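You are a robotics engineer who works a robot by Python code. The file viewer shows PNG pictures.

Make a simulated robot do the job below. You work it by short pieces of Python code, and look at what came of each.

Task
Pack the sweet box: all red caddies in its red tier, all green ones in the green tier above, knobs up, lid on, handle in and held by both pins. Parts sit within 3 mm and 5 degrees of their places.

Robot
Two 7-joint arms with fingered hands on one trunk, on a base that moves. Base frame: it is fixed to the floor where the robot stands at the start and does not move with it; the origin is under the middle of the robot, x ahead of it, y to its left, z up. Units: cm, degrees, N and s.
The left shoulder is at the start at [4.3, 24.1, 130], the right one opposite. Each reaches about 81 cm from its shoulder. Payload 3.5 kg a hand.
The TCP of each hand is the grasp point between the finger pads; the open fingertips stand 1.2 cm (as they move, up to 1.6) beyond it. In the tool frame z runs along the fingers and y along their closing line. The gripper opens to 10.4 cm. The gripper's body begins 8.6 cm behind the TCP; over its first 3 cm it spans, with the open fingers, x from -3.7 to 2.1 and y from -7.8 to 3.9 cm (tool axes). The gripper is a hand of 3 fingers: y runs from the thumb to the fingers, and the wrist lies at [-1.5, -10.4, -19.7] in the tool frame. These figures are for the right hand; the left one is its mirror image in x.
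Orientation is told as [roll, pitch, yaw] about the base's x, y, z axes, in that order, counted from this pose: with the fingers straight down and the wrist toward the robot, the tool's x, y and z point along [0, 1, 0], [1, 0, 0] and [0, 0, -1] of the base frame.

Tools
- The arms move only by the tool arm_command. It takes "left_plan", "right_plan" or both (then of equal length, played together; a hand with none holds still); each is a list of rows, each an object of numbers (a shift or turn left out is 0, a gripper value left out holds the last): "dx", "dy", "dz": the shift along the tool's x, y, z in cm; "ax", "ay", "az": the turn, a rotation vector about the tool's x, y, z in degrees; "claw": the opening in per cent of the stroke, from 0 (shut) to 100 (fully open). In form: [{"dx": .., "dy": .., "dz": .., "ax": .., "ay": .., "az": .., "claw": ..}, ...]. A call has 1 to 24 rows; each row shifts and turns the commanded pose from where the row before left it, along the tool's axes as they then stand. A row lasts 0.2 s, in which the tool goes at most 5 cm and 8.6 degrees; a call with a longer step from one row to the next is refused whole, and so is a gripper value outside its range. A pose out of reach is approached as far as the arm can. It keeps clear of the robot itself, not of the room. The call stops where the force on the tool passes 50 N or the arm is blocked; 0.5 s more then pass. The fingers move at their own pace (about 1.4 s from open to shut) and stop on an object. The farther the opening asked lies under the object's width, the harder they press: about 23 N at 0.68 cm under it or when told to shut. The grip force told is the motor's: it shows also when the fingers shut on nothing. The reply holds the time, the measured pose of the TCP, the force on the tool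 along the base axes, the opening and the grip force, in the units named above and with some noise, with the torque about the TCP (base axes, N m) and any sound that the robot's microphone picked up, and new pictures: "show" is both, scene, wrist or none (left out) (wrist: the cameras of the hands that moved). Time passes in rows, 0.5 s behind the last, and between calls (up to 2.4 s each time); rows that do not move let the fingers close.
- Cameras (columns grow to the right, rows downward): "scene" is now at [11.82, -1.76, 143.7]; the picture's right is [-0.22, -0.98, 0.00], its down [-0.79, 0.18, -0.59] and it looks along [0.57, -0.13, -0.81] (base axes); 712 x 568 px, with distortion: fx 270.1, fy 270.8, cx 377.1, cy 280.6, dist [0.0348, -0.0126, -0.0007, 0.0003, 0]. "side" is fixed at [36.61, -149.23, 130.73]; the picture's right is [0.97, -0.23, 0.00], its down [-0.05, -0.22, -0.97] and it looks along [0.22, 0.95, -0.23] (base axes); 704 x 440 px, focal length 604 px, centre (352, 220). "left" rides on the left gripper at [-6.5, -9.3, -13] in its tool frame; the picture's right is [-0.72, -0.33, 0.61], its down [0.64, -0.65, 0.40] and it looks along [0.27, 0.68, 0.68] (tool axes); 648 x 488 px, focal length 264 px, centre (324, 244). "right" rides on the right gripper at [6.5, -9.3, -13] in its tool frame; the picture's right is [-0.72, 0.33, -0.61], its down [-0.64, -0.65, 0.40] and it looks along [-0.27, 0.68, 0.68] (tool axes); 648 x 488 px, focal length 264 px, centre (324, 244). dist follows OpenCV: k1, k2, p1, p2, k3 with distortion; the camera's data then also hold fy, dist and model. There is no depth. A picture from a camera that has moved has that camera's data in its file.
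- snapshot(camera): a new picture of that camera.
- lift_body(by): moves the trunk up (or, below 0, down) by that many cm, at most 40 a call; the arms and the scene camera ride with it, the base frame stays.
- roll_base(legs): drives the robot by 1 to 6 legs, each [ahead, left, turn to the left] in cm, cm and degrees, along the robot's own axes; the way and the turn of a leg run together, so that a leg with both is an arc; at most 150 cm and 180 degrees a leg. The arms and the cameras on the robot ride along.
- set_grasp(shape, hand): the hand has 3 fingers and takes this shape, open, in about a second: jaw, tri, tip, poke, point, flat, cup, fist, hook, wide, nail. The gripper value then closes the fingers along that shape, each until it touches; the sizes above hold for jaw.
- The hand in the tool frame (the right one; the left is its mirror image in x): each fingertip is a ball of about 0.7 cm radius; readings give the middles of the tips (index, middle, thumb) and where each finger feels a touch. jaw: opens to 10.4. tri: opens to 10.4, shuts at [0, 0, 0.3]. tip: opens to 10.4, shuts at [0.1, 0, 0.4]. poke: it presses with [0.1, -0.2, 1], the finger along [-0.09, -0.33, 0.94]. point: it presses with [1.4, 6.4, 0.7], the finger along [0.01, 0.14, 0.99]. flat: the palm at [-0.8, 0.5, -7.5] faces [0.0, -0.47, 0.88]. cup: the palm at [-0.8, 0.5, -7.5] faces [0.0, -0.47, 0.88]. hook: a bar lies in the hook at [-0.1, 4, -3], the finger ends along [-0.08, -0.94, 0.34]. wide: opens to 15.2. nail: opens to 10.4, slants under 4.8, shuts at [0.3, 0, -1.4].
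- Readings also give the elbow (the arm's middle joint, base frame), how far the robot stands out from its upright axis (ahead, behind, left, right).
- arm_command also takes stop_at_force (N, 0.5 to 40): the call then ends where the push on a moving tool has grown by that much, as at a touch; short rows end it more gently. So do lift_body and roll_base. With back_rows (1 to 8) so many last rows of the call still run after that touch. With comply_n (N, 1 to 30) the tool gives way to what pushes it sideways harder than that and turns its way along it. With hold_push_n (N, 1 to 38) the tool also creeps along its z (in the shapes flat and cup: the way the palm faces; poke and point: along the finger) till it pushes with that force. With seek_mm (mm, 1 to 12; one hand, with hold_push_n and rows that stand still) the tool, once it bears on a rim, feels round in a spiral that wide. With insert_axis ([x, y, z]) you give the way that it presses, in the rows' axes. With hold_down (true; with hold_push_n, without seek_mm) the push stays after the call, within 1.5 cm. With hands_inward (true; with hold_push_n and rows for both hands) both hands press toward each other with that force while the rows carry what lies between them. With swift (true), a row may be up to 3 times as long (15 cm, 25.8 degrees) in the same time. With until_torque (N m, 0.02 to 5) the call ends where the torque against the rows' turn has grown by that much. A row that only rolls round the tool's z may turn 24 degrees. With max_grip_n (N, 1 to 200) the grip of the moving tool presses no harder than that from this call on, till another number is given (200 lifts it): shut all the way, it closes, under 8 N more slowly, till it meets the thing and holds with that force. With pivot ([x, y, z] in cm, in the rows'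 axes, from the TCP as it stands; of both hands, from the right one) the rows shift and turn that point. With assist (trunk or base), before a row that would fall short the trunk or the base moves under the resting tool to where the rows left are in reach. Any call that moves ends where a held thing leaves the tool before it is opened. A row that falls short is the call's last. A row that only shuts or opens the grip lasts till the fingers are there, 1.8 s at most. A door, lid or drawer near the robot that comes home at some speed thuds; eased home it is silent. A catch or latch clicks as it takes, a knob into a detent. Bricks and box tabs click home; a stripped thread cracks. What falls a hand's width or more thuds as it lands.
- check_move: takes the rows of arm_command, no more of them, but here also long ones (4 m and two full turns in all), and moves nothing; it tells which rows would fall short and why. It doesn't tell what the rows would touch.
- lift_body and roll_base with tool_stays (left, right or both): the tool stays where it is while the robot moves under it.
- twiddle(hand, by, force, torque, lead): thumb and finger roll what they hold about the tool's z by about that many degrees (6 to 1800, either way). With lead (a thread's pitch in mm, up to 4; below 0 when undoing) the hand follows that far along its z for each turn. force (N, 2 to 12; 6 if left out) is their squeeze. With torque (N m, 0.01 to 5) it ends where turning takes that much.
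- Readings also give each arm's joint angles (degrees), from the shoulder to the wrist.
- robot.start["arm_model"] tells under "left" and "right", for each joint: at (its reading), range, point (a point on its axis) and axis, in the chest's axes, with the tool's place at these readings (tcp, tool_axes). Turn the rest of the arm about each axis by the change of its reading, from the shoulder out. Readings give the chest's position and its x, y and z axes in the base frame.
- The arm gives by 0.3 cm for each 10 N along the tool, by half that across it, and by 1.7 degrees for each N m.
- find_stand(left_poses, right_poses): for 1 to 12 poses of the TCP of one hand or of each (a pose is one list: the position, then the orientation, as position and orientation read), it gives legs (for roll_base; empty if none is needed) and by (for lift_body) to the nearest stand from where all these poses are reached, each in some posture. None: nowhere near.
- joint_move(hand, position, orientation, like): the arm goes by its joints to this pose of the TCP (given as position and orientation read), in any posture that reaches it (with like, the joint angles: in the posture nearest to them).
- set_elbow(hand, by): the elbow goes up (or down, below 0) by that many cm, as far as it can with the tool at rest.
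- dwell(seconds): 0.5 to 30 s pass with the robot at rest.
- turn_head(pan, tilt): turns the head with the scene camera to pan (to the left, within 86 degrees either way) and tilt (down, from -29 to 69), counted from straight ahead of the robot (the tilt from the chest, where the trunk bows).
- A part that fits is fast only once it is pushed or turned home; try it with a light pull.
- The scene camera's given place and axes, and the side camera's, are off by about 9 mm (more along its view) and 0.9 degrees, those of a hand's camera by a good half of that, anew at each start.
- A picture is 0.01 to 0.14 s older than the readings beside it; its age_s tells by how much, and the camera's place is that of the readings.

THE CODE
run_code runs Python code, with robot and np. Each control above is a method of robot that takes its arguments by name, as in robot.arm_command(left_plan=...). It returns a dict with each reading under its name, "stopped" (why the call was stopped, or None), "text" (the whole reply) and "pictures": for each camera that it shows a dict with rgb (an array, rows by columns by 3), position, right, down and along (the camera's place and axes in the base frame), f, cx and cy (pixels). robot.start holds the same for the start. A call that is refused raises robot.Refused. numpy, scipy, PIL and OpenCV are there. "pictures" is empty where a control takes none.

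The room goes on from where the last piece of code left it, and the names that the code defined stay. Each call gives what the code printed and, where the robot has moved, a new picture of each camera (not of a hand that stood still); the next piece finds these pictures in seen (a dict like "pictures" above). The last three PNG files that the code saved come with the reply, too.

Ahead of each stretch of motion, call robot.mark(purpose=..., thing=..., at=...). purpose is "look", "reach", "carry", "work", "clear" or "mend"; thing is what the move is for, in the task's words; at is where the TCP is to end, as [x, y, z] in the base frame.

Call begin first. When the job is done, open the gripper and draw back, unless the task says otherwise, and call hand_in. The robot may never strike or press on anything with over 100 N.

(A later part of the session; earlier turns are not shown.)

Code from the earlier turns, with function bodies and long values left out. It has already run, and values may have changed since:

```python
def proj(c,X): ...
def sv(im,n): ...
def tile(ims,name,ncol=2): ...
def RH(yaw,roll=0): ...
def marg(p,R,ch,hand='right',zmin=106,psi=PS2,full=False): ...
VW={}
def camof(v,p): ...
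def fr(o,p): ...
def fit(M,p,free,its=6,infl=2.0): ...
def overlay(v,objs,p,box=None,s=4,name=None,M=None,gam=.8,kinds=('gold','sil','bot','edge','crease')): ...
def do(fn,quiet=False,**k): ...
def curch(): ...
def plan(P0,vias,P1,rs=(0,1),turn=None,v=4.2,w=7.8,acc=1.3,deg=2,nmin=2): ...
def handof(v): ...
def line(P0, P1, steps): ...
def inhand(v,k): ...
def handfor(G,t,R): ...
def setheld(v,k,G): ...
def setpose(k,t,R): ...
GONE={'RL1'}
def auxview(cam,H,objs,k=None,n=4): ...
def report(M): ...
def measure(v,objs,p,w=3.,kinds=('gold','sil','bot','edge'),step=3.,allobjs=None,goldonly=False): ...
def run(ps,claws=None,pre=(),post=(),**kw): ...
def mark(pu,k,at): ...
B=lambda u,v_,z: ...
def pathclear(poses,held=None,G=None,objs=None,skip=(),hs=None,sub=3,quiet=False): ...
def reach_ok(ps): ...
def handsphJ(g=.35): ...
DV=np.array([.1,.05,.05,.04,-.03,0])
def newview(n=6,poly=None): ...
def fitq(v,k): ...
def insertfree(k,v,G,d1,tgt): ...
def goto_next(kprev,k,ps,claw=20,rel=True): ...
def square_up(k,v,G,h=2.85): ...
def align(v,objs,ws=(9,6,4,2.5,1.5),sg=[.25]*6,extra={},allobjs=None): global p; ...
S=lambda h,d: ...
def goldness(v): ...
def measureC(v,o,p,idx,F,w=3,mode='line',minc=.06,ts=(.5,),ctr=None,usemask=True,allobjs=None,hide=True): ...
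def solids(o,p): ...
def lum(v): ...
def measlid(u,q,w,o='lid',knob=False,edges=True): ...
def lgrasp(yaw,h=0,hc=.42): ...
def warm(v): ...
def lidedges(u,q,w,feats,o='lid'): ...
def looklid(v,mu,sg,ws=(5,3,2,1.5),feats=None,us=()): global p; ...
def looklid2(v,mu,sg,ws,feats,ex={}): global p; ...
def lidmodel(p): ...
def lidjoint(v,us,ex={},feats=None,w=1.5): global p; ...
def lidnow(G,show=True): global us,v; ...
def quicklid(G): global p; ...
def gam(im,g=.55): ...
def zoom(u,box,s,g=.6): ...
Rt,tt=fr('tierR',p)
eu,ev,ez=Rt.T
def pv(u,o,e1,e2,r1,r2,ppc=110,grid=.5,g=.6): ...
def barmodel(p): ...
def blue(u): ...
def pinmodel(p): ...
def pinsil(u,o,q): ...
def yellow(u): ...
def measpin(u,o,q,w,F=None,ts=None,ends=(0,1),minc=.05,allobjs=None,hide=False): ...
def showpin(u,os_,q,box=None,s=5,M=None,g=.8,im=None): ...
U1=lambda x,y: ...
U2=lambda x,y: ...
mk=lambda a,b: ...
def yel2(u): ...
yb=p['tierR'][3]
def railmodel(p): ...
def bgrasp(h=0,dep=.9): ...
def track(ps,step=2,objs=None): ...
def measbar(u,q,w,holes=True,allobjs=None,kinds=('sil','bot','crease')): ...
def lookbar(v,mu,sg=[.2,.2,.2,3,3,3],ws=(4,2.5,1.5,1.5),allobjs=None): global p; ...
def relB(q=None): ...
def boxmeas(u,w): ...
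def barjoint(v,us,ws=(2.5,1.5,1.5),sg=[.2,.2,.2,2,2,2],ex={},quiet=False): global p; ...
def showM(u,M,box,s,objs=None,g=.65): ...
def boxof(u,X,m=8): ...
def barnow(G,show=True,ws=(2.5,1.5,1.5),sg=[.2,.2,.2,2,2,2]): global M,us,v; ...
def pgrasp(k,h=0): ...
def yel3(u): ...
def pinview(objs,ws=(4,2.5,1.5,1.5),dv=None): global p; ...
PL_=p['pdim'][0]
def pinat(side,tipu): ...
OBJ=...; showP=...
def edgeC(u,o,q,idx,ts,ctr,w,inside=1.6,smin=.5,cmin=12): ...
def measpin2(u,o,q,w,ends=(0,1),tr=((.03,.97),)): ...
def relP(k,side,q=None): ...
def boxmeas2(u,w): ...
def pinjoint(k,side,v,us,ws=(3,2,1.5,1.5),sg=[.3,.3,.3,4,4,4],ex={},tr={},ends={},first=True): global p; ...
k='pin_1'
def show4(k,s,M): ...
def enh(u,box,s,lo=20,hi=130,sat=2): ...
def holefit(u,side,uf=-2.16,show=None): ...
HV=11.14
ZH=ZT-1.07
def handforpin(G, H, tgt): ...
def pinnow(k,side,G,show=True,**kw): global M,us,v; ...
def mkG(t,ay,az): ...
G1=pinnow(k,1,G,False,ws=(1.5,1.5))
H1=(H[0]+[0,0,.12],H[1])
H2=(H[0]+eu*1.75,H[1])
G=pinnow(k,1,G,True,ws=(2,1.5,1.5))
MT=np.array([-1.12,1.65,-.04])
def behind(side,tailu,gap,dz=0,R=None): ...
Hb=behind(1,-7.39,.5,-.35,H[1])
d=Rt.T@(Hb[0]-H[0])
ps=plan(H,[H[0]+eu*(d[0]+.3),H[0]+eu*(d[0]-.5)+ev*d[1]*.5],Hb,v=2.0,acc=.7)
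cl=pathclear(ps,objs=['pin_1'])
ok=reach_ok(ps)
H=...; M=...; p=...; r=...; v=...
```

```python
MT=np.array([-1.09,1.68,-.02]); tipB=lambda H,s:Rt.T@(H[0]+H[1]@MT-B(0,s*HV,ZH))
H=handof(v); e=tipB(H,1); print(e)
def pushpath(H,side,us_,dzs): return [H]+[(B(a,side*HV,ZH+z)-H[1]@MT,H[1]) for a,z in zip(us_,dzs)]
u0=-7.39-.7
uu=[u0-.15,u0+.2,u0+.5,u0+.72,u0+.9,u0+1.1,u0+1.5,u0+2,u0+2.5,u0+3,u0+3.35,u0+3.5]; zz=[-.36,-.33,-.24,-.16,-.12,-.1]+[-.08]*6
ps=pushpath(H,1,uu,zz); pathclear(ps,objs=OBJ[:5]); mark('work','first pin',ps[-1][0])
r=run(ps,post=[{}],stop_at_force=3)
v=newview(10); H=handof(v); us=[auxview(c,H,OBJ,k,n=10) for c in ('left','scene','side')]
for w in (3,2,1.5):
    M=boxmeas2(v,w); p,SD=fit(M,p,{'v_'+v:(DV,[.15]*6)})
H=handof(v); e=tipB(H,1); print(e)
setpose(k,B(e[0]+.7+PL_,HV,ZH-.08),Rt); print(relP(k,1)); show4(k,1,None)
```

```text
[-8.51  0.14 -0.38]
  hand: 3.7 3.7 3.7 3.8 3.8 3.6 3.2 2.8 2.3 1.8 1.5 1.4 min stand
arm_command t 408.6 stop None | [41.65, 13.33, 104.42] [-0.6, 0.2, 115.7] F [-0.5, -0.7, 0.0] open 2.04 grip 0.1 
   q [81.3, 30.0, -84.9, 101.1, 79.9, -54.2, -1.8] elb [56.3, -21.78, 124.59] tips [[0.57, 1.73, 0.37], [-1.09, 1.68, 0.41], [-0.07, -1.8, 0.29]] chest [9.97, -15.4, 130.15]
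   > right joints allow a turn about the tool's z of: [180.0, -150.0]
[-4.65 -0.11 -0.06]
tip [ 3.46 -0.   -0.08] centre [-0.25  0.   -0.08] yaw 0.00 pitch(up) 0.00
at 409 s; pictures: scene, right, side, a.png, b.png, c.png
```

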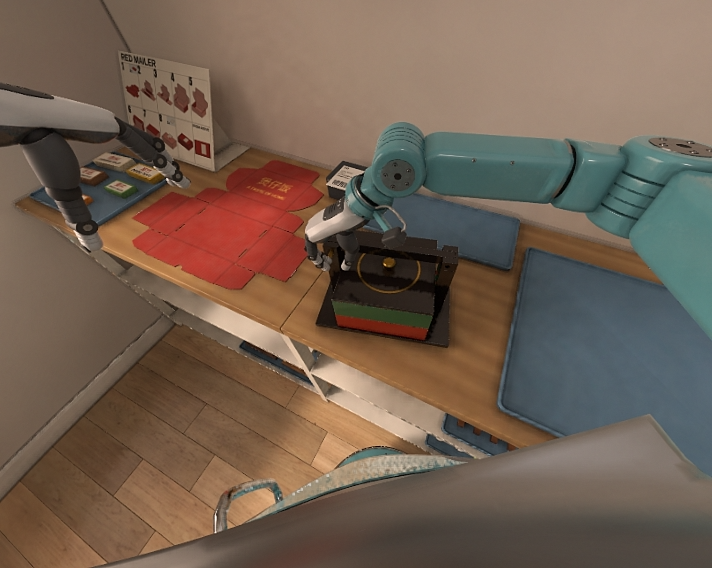

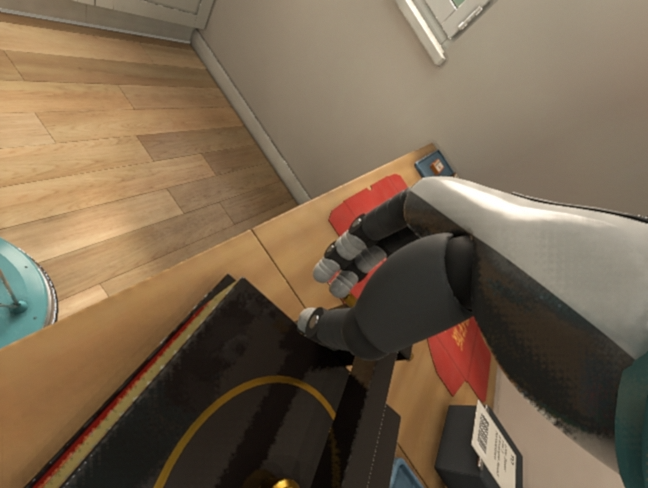

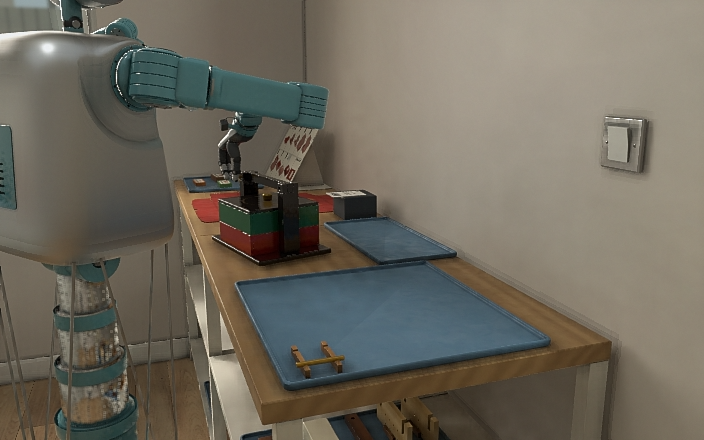

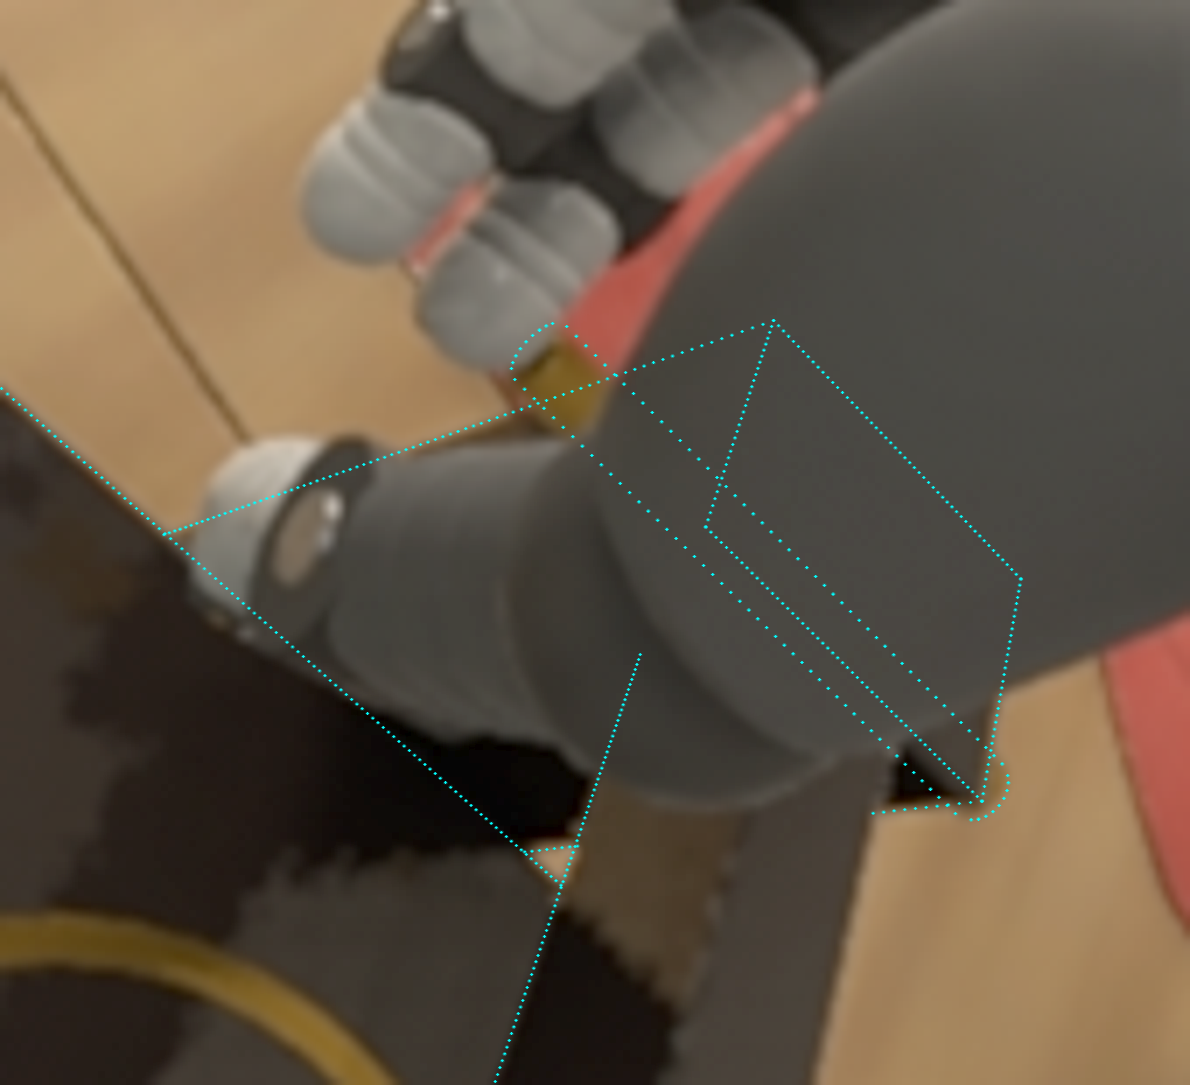

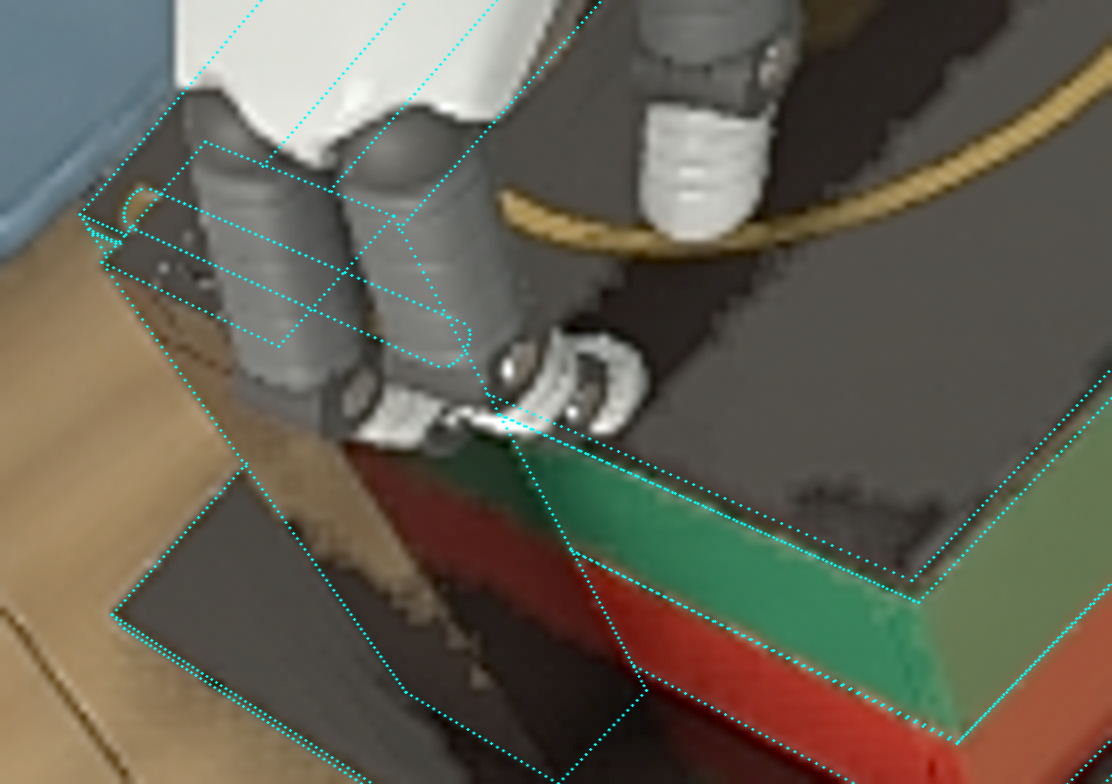

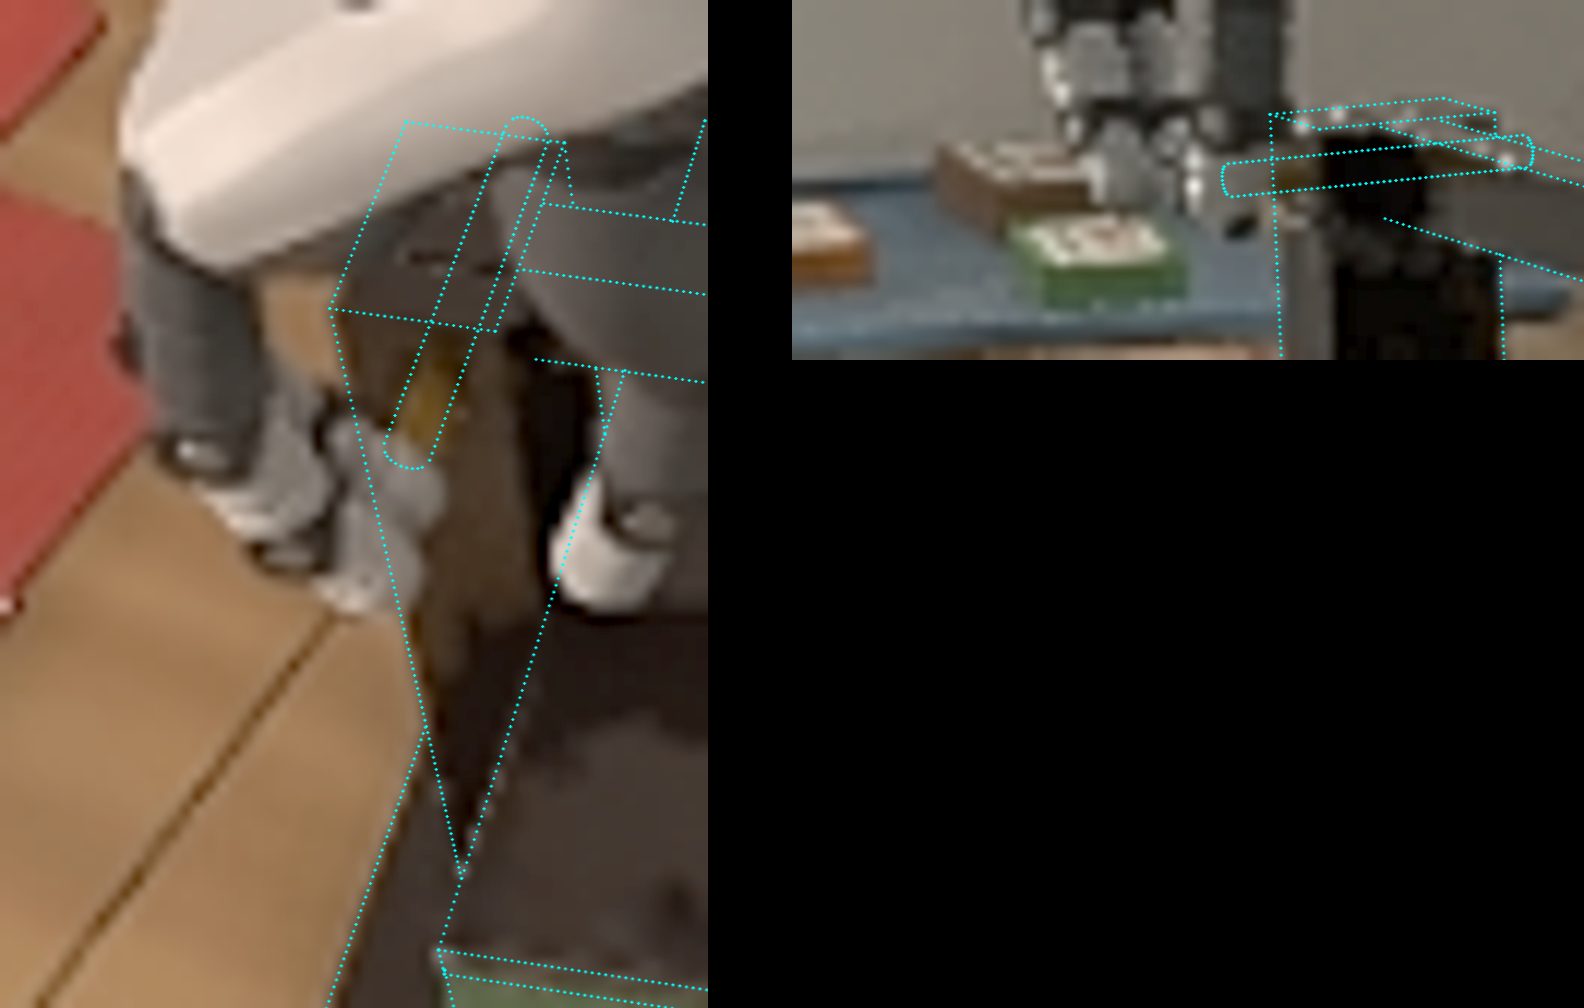

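```python
def ends(k,side,s=14):
    ims=[]
    for u in (v,us[0],us[1]):
        for e_ in (-1,1):
            R_,t_=fr(k,p); x=proj(camof(u,p),t_+R_[:,0]*e_*(PL_-.3)); h=16 if VW[u].cam!='scene' else 11; bx=tuple(np.r_[x-h,x+h].astype(int)); sc=int(420/(2*h))
            ims.append(showpin(u,[k],p,bx,sc,im=zoom(u,bx,sc,.75)))
    return ims
i0=ends(k,1)
H=handof(v); H2=(H[0]+eu*.25+ev*.03,H[1]); r=run(line(H,H2,[0,.5,1]),post=[{}],stop_at_force=3)
def pushnow(k,side):
    global v,us,p
    v=newview(10); H=handof(v); us=[auxview(c,H,OBJ,k,n=10) for c in ('left','scene','side')]
    for w in (3,2,1.5):
        M=boxmeas2(v,w); p,SD=fit(M,p,{'v_'+v:(DV,[.15]*6)})
    H=handof(v); e=tipB(H,side); print(e); setpose(k,B(e[0]+.7+PL_,side*HV,ZH-.08),Rt); print(relP(k,side))
pushnow(k,1); i1=ends(k,1); tile(i0[:4]+i1[:4],'a.png',4)
```

```text
arm_command t 409.4 stop None | [41.81, 13.55, 104.42] [-0.6, 0.2, 115.7] F [0.0, 0.3, -0.1] open 2.04 grip 0.0 
   q [81.3, 29.9, -84.8, 100.6, 80.2, -54.2, -2.5] elb [56.3, -21.78, 124.59] tips [[0.57, 1.73, 0.37], [-1.09, 1.68, 0.41], [-0.07, -1.8, 0.29]] chest [9.97, -15.39, 130.15]
   > right joints allow a turn about the tool's z of: [180.0, -150.0]
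[-4.4  -0.08 -0.05]
tip [ 3.71 -0.   -0.08] centre [ 0.   -0.   -0.08] yaw 0.00 pitch(up) 0.00
at 409 s; pictures: scene, side, a.png
```

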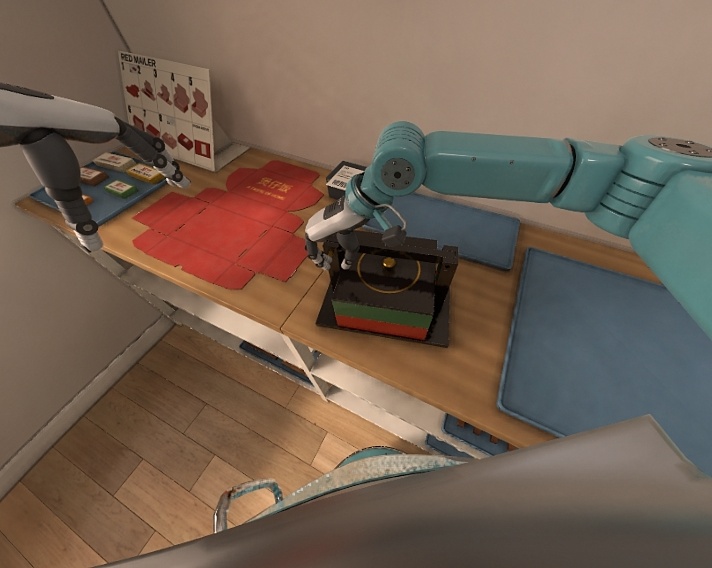

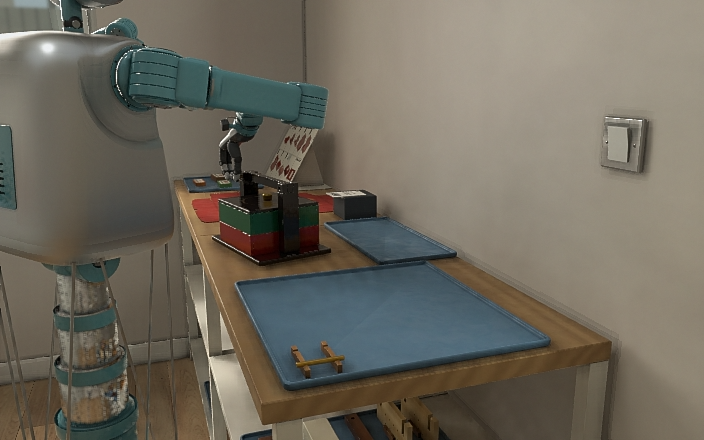

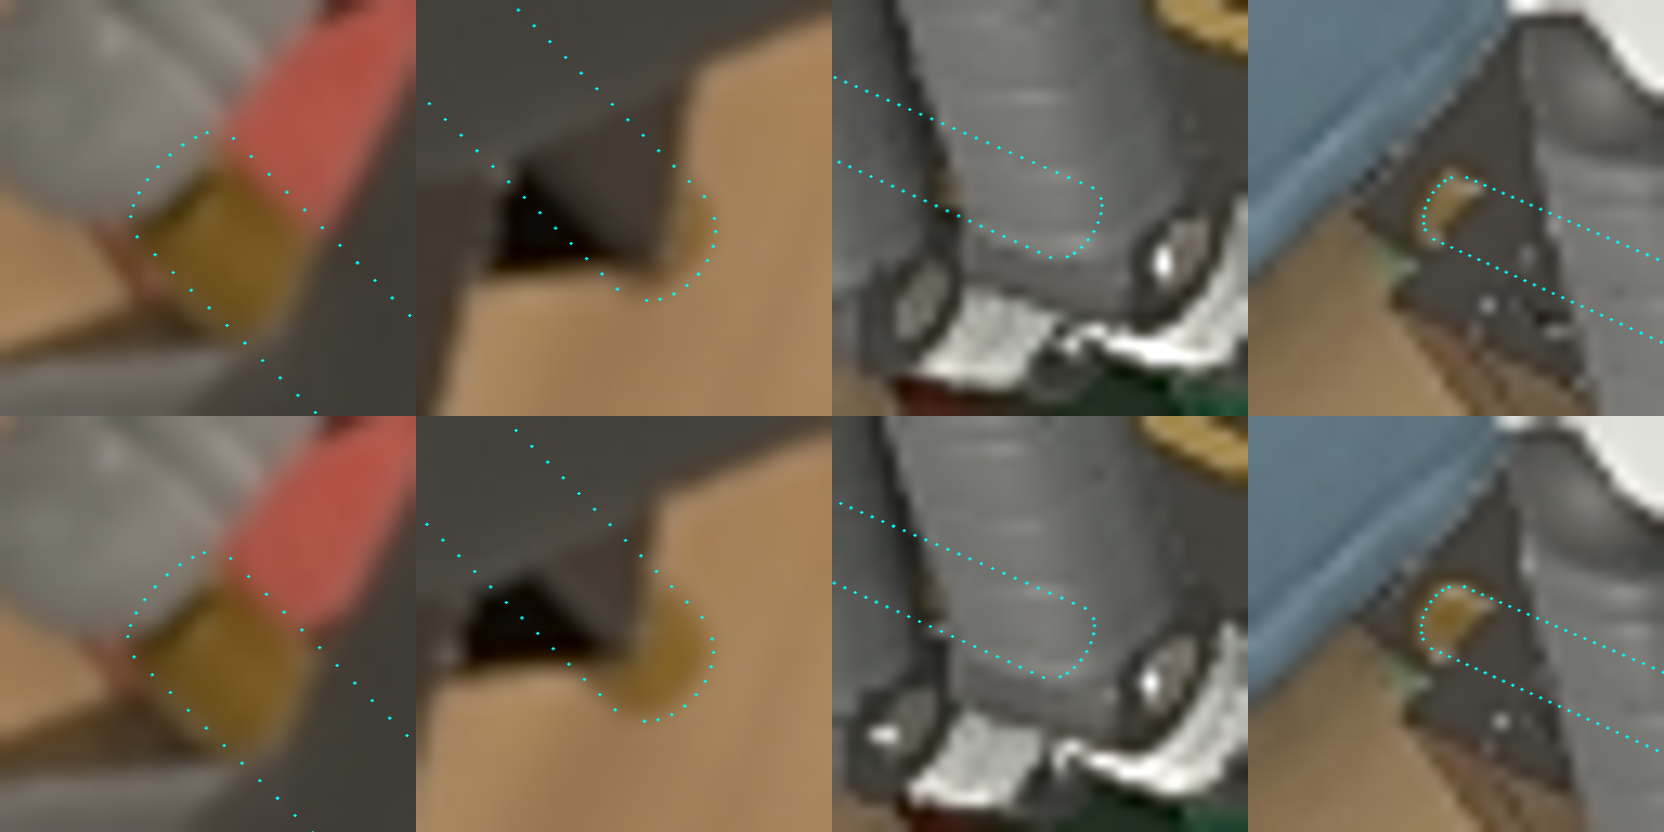

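```python
OBJ=['tierR','stand','tierG','lid','bar','pin_1','rack','pin_2']; p['rack']=p['pin_1@0'].copy()
H=handof(v); Hp=pgrasp('pin_2',4.2)
ps=plan(H,[H[0]-eu*2.5+[0,0,.3],B(-8,-8,106),Hp[0]+[5,30,9],Hp[0]+[.5,2,5]],Hp,rs=(.2,.9),v=4.3,acc=1.1); print(len(ps)); HS=handsphJ(1.1); cl=pathclear(ps); ok=reach_ok(ps+[pgrasp('pin_2')])
print([int(marg(*x,curch())) for x in ps])
if ok and cl[2:].min()>.8:
    mark('reach','second pin',pgrasp('pin_2')[0]); r=run(ps,[None]*8+[23]*(len(ps)-9))
    v=newview(); sv(showpin(v,['pin_2'],p,(150,200,420,450),4),'a.png')
```

```text
25
  hand: -0.0 0.4 1.4 2.0 4.1 4.6 3.9 4.0 4.1 4.3 6.7 10.9 14.3 17.2 16.0 12.6 10.7 10.0 8.9 7.6 6.1 4.5 3.3 2.8 min pin_1
[43, 42, 38, 32, 26, 20, 16, 12, 10, 9, 9, 11, 14, 17, 20, 17, 16, 14, 12, 9, 8, 9, 8, 9, 10]
arm_command t 414.9 stop None | [50.31, -66.0, 92.98] [0.1, 0.0, 96.3] F [0.1, -0.2, 0.1] open 2.42 grip 0.0 
   q [104.3, 129.7, -126.5, 55.3, 129.8, -87.8, -134.9] elb [32.77, -60.8, 125.05] tips [[0.61, 1.79, 0.42], [-1.02, 1.93, 0.4], [0.04, -1.92, 0.32]] chest [10.02, -15.29, 129.94]
   > right joints allow a turn about the tool's z of: [80.0, -60.0]
at 415 s; pictures: scene, right, side, a.png
```

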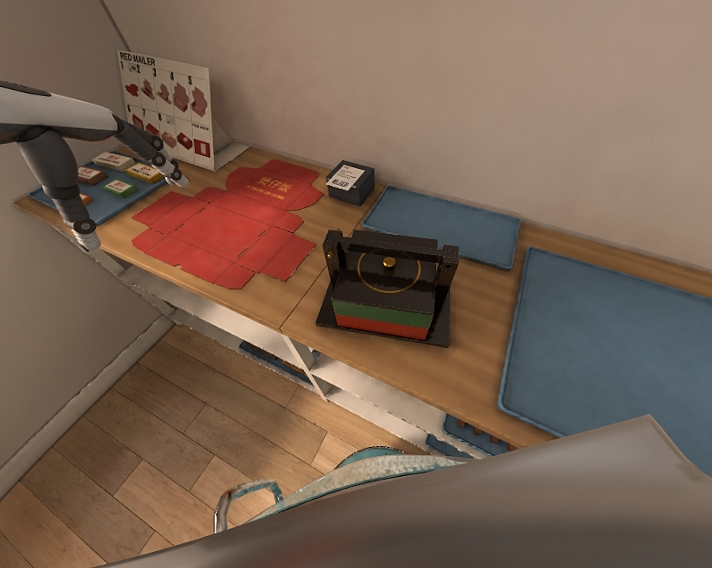

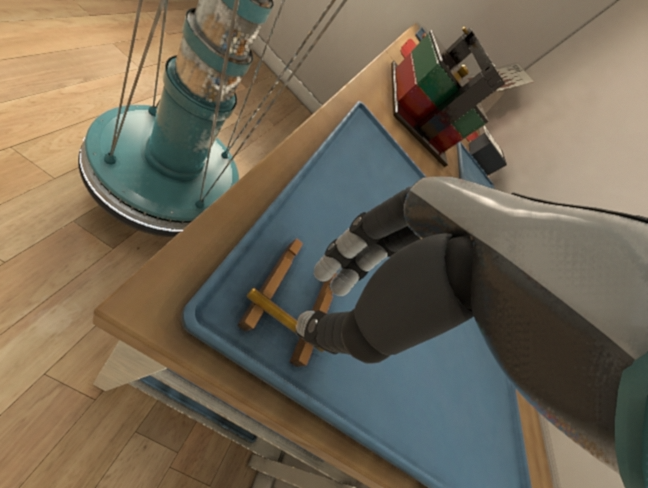

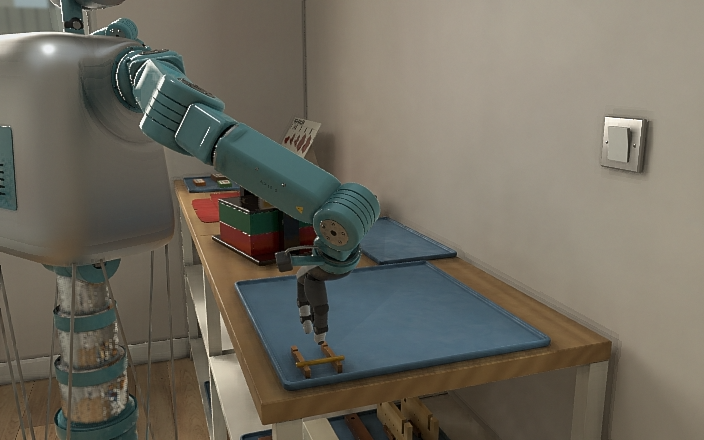

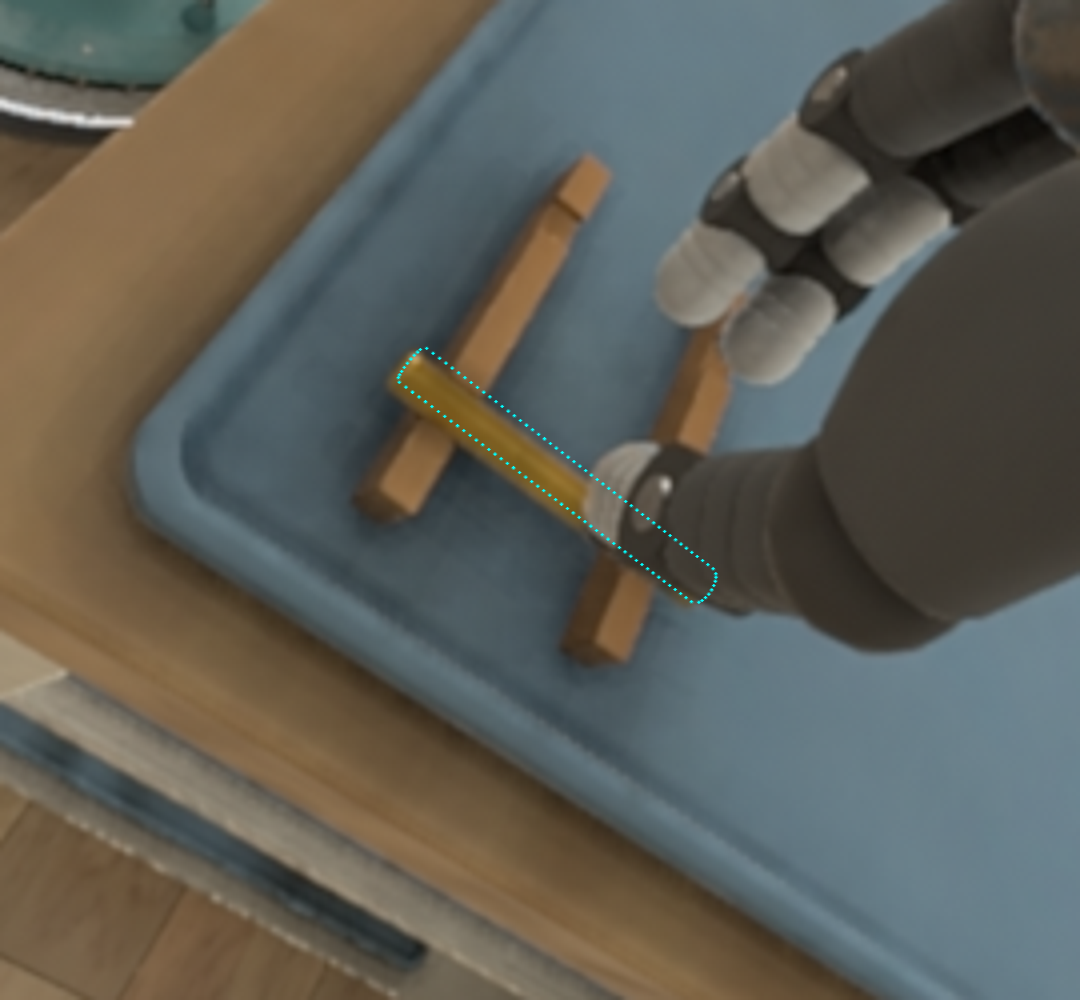

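```python
VR=[u for u in VW if u.startswith('r3') and 314<=int(u[1:])<=319 and VW[u].cam=='right']; print(VR)
RO=['rack','pin_2']
p['pin_1x']=p['pin_1@0'].copy()
for w in (2.5,1.5,1.5):
    M=[m for u in VR+['r165','r190'] for m in measure(u,['rack'],p,w,kinds=('sil',),allobjs=RO+['pin_1x'])]; p,SD=fit(M,p,{'rack':(p['pin_1@0'],[.2,.2,.2,1,0,0])})
report(M); print(p['rack']-p['pin_1@0'])
def rackview(v,dv,ws=(4,2.5,1.5,1.5),pin=True):
    global p
    for w in ws:
        M=(measpin2(v,'pin_2',p,w,ends=(0,)) if pin else [])+measure(v,['rack'],p,w,kinds=('sil',),allobjs=RO); p,SD=fit(M,p,{'v_'+v:(dv,[.15]*6)})
    report(M); print('   ',p['v_'+v],SD['v_'+v],inhand(v,'pin_2')[0]); return M
M=rackview(v,p['v_'+VR[0]].copy()); H=handof(v)
Hg=pgrasp('pin_2'); ps=plan(H,[Hg[0]+[0,0,1.7]],Hg,rs=(0,.6),acc=.7); HS=handsphJ(1.2); pathclear(ps,objs=['rack']); pathclear(ps,objs=['pin_2']); ok=reach_ok(ps)
if ok:
    dv=p['v_'+v].copy(); r=run(ps,stop_at_force=4); v=newview(); p['v_'+v]=dv.copy(); M=rackview(v,dv)
    bx=(200,190,400,390); sv(showpin(v,['pin_2'],p,bx,6,M,im=overlay(v,['rack'],p,bx,6,kinds=('sil','crease'))),'a.png')
```

```text
['r317', 'r318', 'r319']
    r317/rack:61+0g/0.13 r318/rack:52+0g/0.20 r319/rack:50+0g/0.22 r165/rack:85+0g/0.19 r190/rack:107+0g/0.16
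[ 0.03 -0.01  0.01  0.2   0.    0.  ]
    r352/pin_2:29+0g/0.16 r352/pin_2:30+0g/0.13 r352/pin_2:9+0g/0.08 r352/rack:33+0g/0.18
    [ 0.29 -0.1  -0.02 -0.    0.01  0.04] [0.06 0.05 0.11 0.14 0.14 0.14] [-0.57 -0.24  4.5 ]
  hand: 3.3 2.5 1.3 0.2 0.1 0.1 min rack
  hand: 2.9 2.1 0.9 0.9 0.9 0.9 min pin_2
arm_command t 417.3 stop None | [50.33, -66.31, 88.55] [0.1, 0.0, 96.3] F [0.5, 0.3, 0.4] open 2.42 grip 0.0 
   q [119.8, 129.0, -132.9, 44.1, 120.6, -90.1, -138.6] elb [34.32, -59.64, 120.86] tips [[0.61, 1.79, 0.42], [-1.02, 1.93, 0.4], [0.04, -1.92, 0.32]] chest [9.9, -15.46, 130.13]
   > right joints allow a turn about the tool's z of: [130.0, -50.0]
    r353/pin_2:42+0g/0.22 r353/pin_2:30+0g/0.69 r353/pin_2:9+0g/0.14 r353/rack:16+0g/0.29
    [ 0.17 -0.01 -0.   -0.05 -0.    0.15] [0.05 0.04 0.12 0.14 0.14 0.13] [-0.5  -0.05 -0.16]
at 417 s; pictures: scene, right, side, a.png
```

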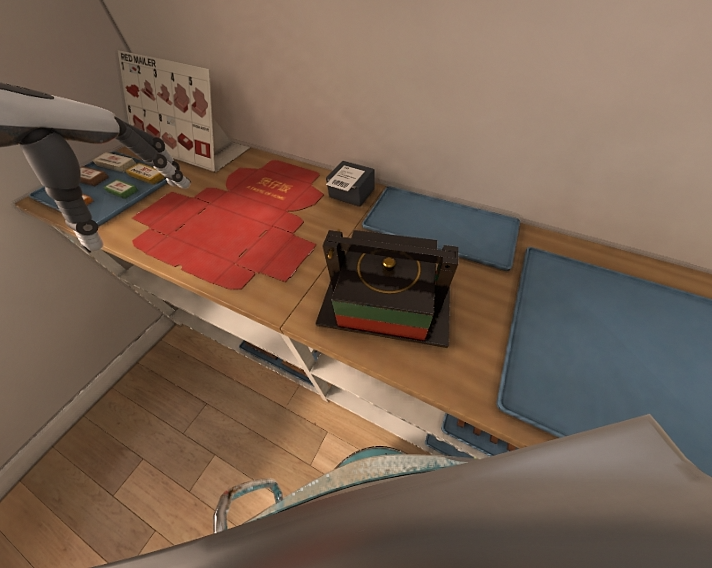

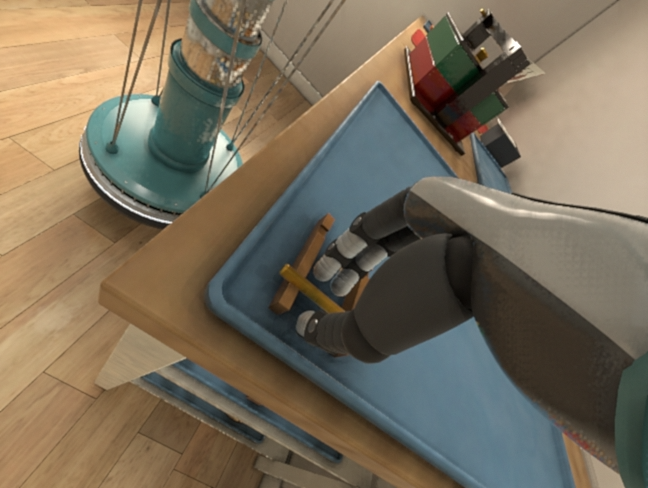

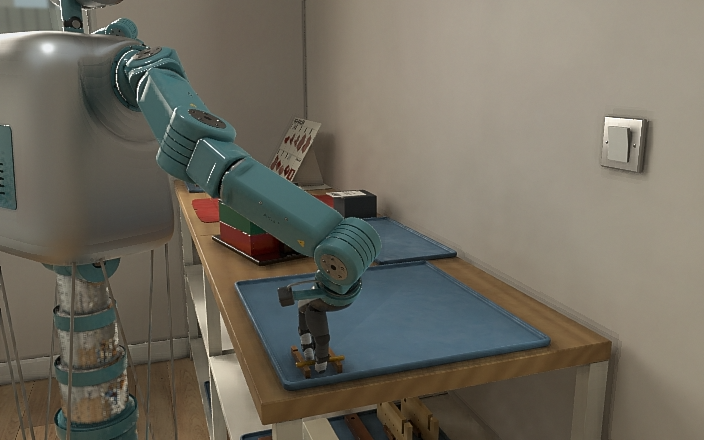

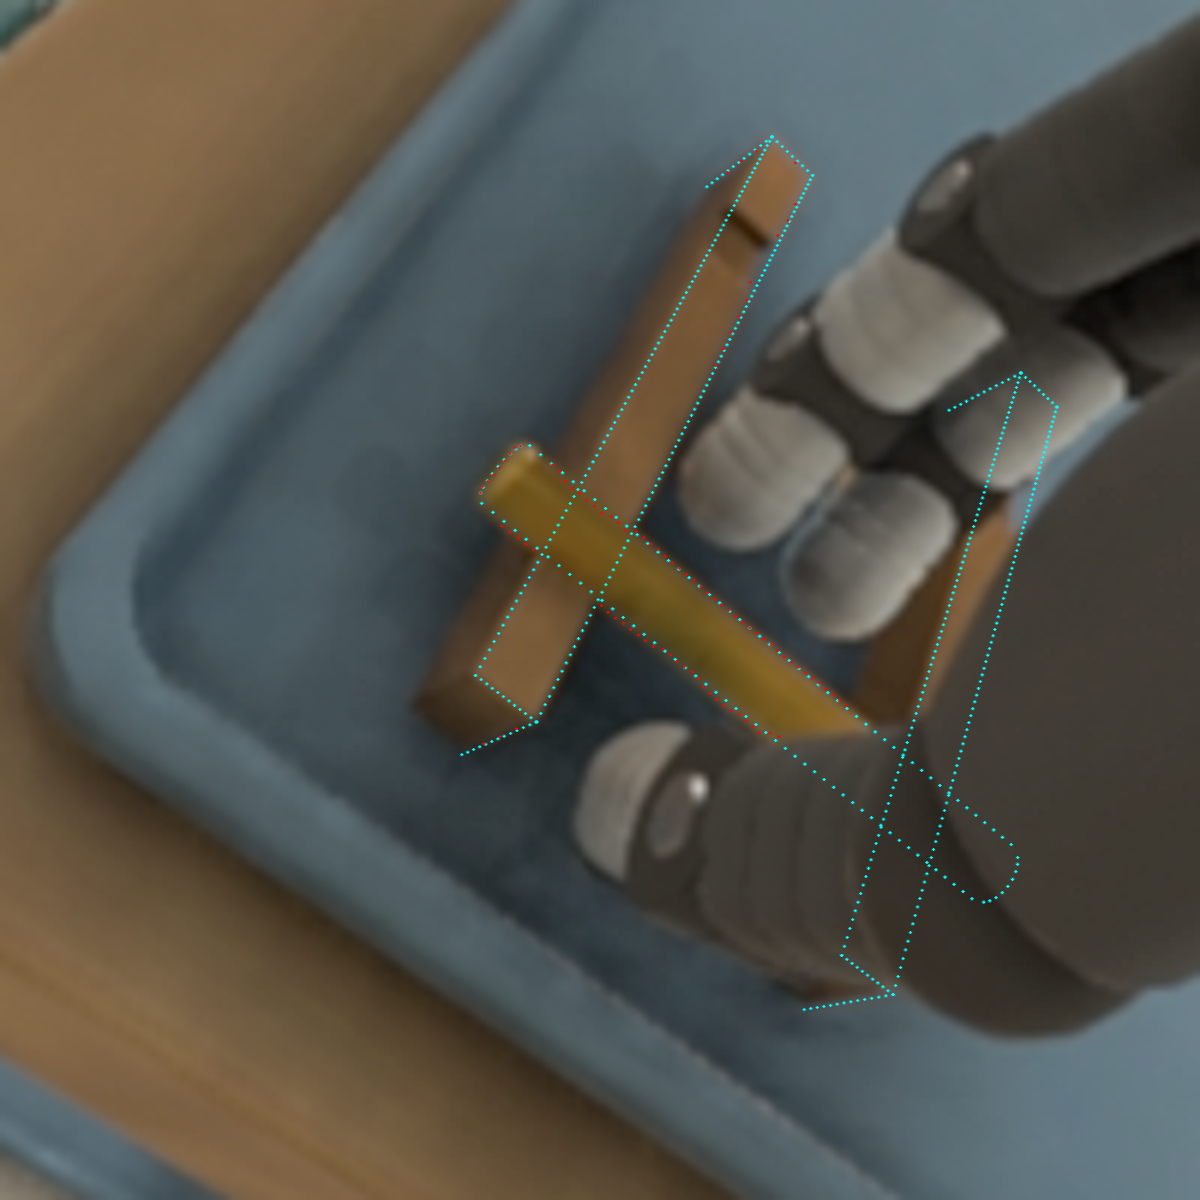

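```python
dv=p['v_'+v].copy(); r=do('arm_command',right_plan=[{'claw':0}],max_grip_n=12)
v=newview(); p['v_'+v]=dv.copy(); k='pin_2'; GONE.add(k); Gq=inhand(v,k); mu=p[k].copy()
for w in (3,2,1.5):
    M=measpin2(v,k,p,w,ends=(0,)); p,SD=fit(M,p,{k:(mu,[.1,.15,.03,3,.5,.5])})
G=inhand(v,k); print(G[0],np.degrees(G[1][1:,0])); sv(showpin(v,[k],p,(250,230,400,360),7,M),'b.png')
H=handof(v); Gc=mkG(G[0],-3,0); Hh=handforpin(Gc,(H[0],RH(yb+93)),pinat(-1,-2.16-1.3))
ps=plan(H,[H[0]+[0,.2,7],H[0]+[4,20,12.5],B(-9.0,-17,104.2)],Hh,rs=(.1,.85),v=4.3,acc=1.0); print(len(ps))
HS=handsphJ(.15); cl=pathclear(ps,k,Gc); ok=reach_ok(ps+[(Hh[0]+eu*3.5,Hh[1])]); print([int(marg(*x,curch())) for x in ps])
tc=r.get('right_touch')
if ok and cl[3:].min()>1.1 and r['right_grip_force']>9 and tc and all(t is not None and t[2]<.65 for t in tc):
    mark('carry','second pin',Hh[0]+eu*3.5); r=run(ps,post=[{}]); OBJ=['tierR','stand','tierG','lid','bar','pin_2']
    v=newview(10); setheld(v,k,Gc); H=handof(v); us=[auxview(c,H,OBJ,k,n=10) for c in ('left','scene','side')]; show4(k,-1,None)
```

```text
arm_command t 418.7 stop None | [50.3, -66.27, 88.6] [0.1, 0.1, 96.3] F [0.02, 0.53, 0.45] open 0.49 grip 12.4 
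   q [119.5, 129.1, -132.8, 44.5, 120.7, -90.0, -138.4] elb [34.46, -59.48, 120.63] tips [[0.56, 0.87, 0.34], [-1.11, 0.93, 0.41], [-0.03, -1.09, 0.32]] chest [9.88, -15.44, 130.13]
   > right_touch: [[0.52, 0.33, 0.39], [-1.02, 0.39, 0.41], [-0.05, -0.48, 0.34]]
   > right joints allow a turn about the tool's z of: [130.0, -50.0]
[-0.52 -0.15 -0.12] [ 0.45 -0.13]
21
  hand: 0.2 0.2 0.8 3.1 5.5 7.6 8.9 9.9 10.7 13.5 16.6 17.0 14.3 10.1 5.9 4.6 3.9 3.6 3.3 3.2 min rack
  held: -0.1 0.3 1.8 4.0 6.5 8.5 9.8 10.8 11.6 15.3 19.4 19.7 15.7 13.8 9.8 5.7 2.4 1.7 1.4 1.3 min rack
[14, 14, 13, 10, 10, 9, 9, 11, 14, 16, 17, 20, 15, 12, 10, 9, 10, 11, 13, 14, 14]
arm_command t 423.2 stop None | [46.99, -6.39, 104.08] [-0.3, 0.0, 113.9] F [0.4, 0.4, -0.6] open 0.35 grip 11.8 
   q [98.7, 69.9, -109.6, 129.3, 90.8, -41.2, -14.9] elb [56.26, -42.29, 129.91] tips [[0.56, 0.87, 0.34], [-1.05, 0.72, 0.39], [-0.06, -0.9, 0.37]] chest [9.87, -15.48, 130.18]
   > right_touch: [[0.58, 0.33, 0.3], [-1.06, 0.34, 0.41], [0.03, -0.4, 0.42]]
   > right joints allow a turn about the tool's z of: [40.0, -190.0]
at 423 s; pictures: scene, right, side, a.png, b.png, c.png
```

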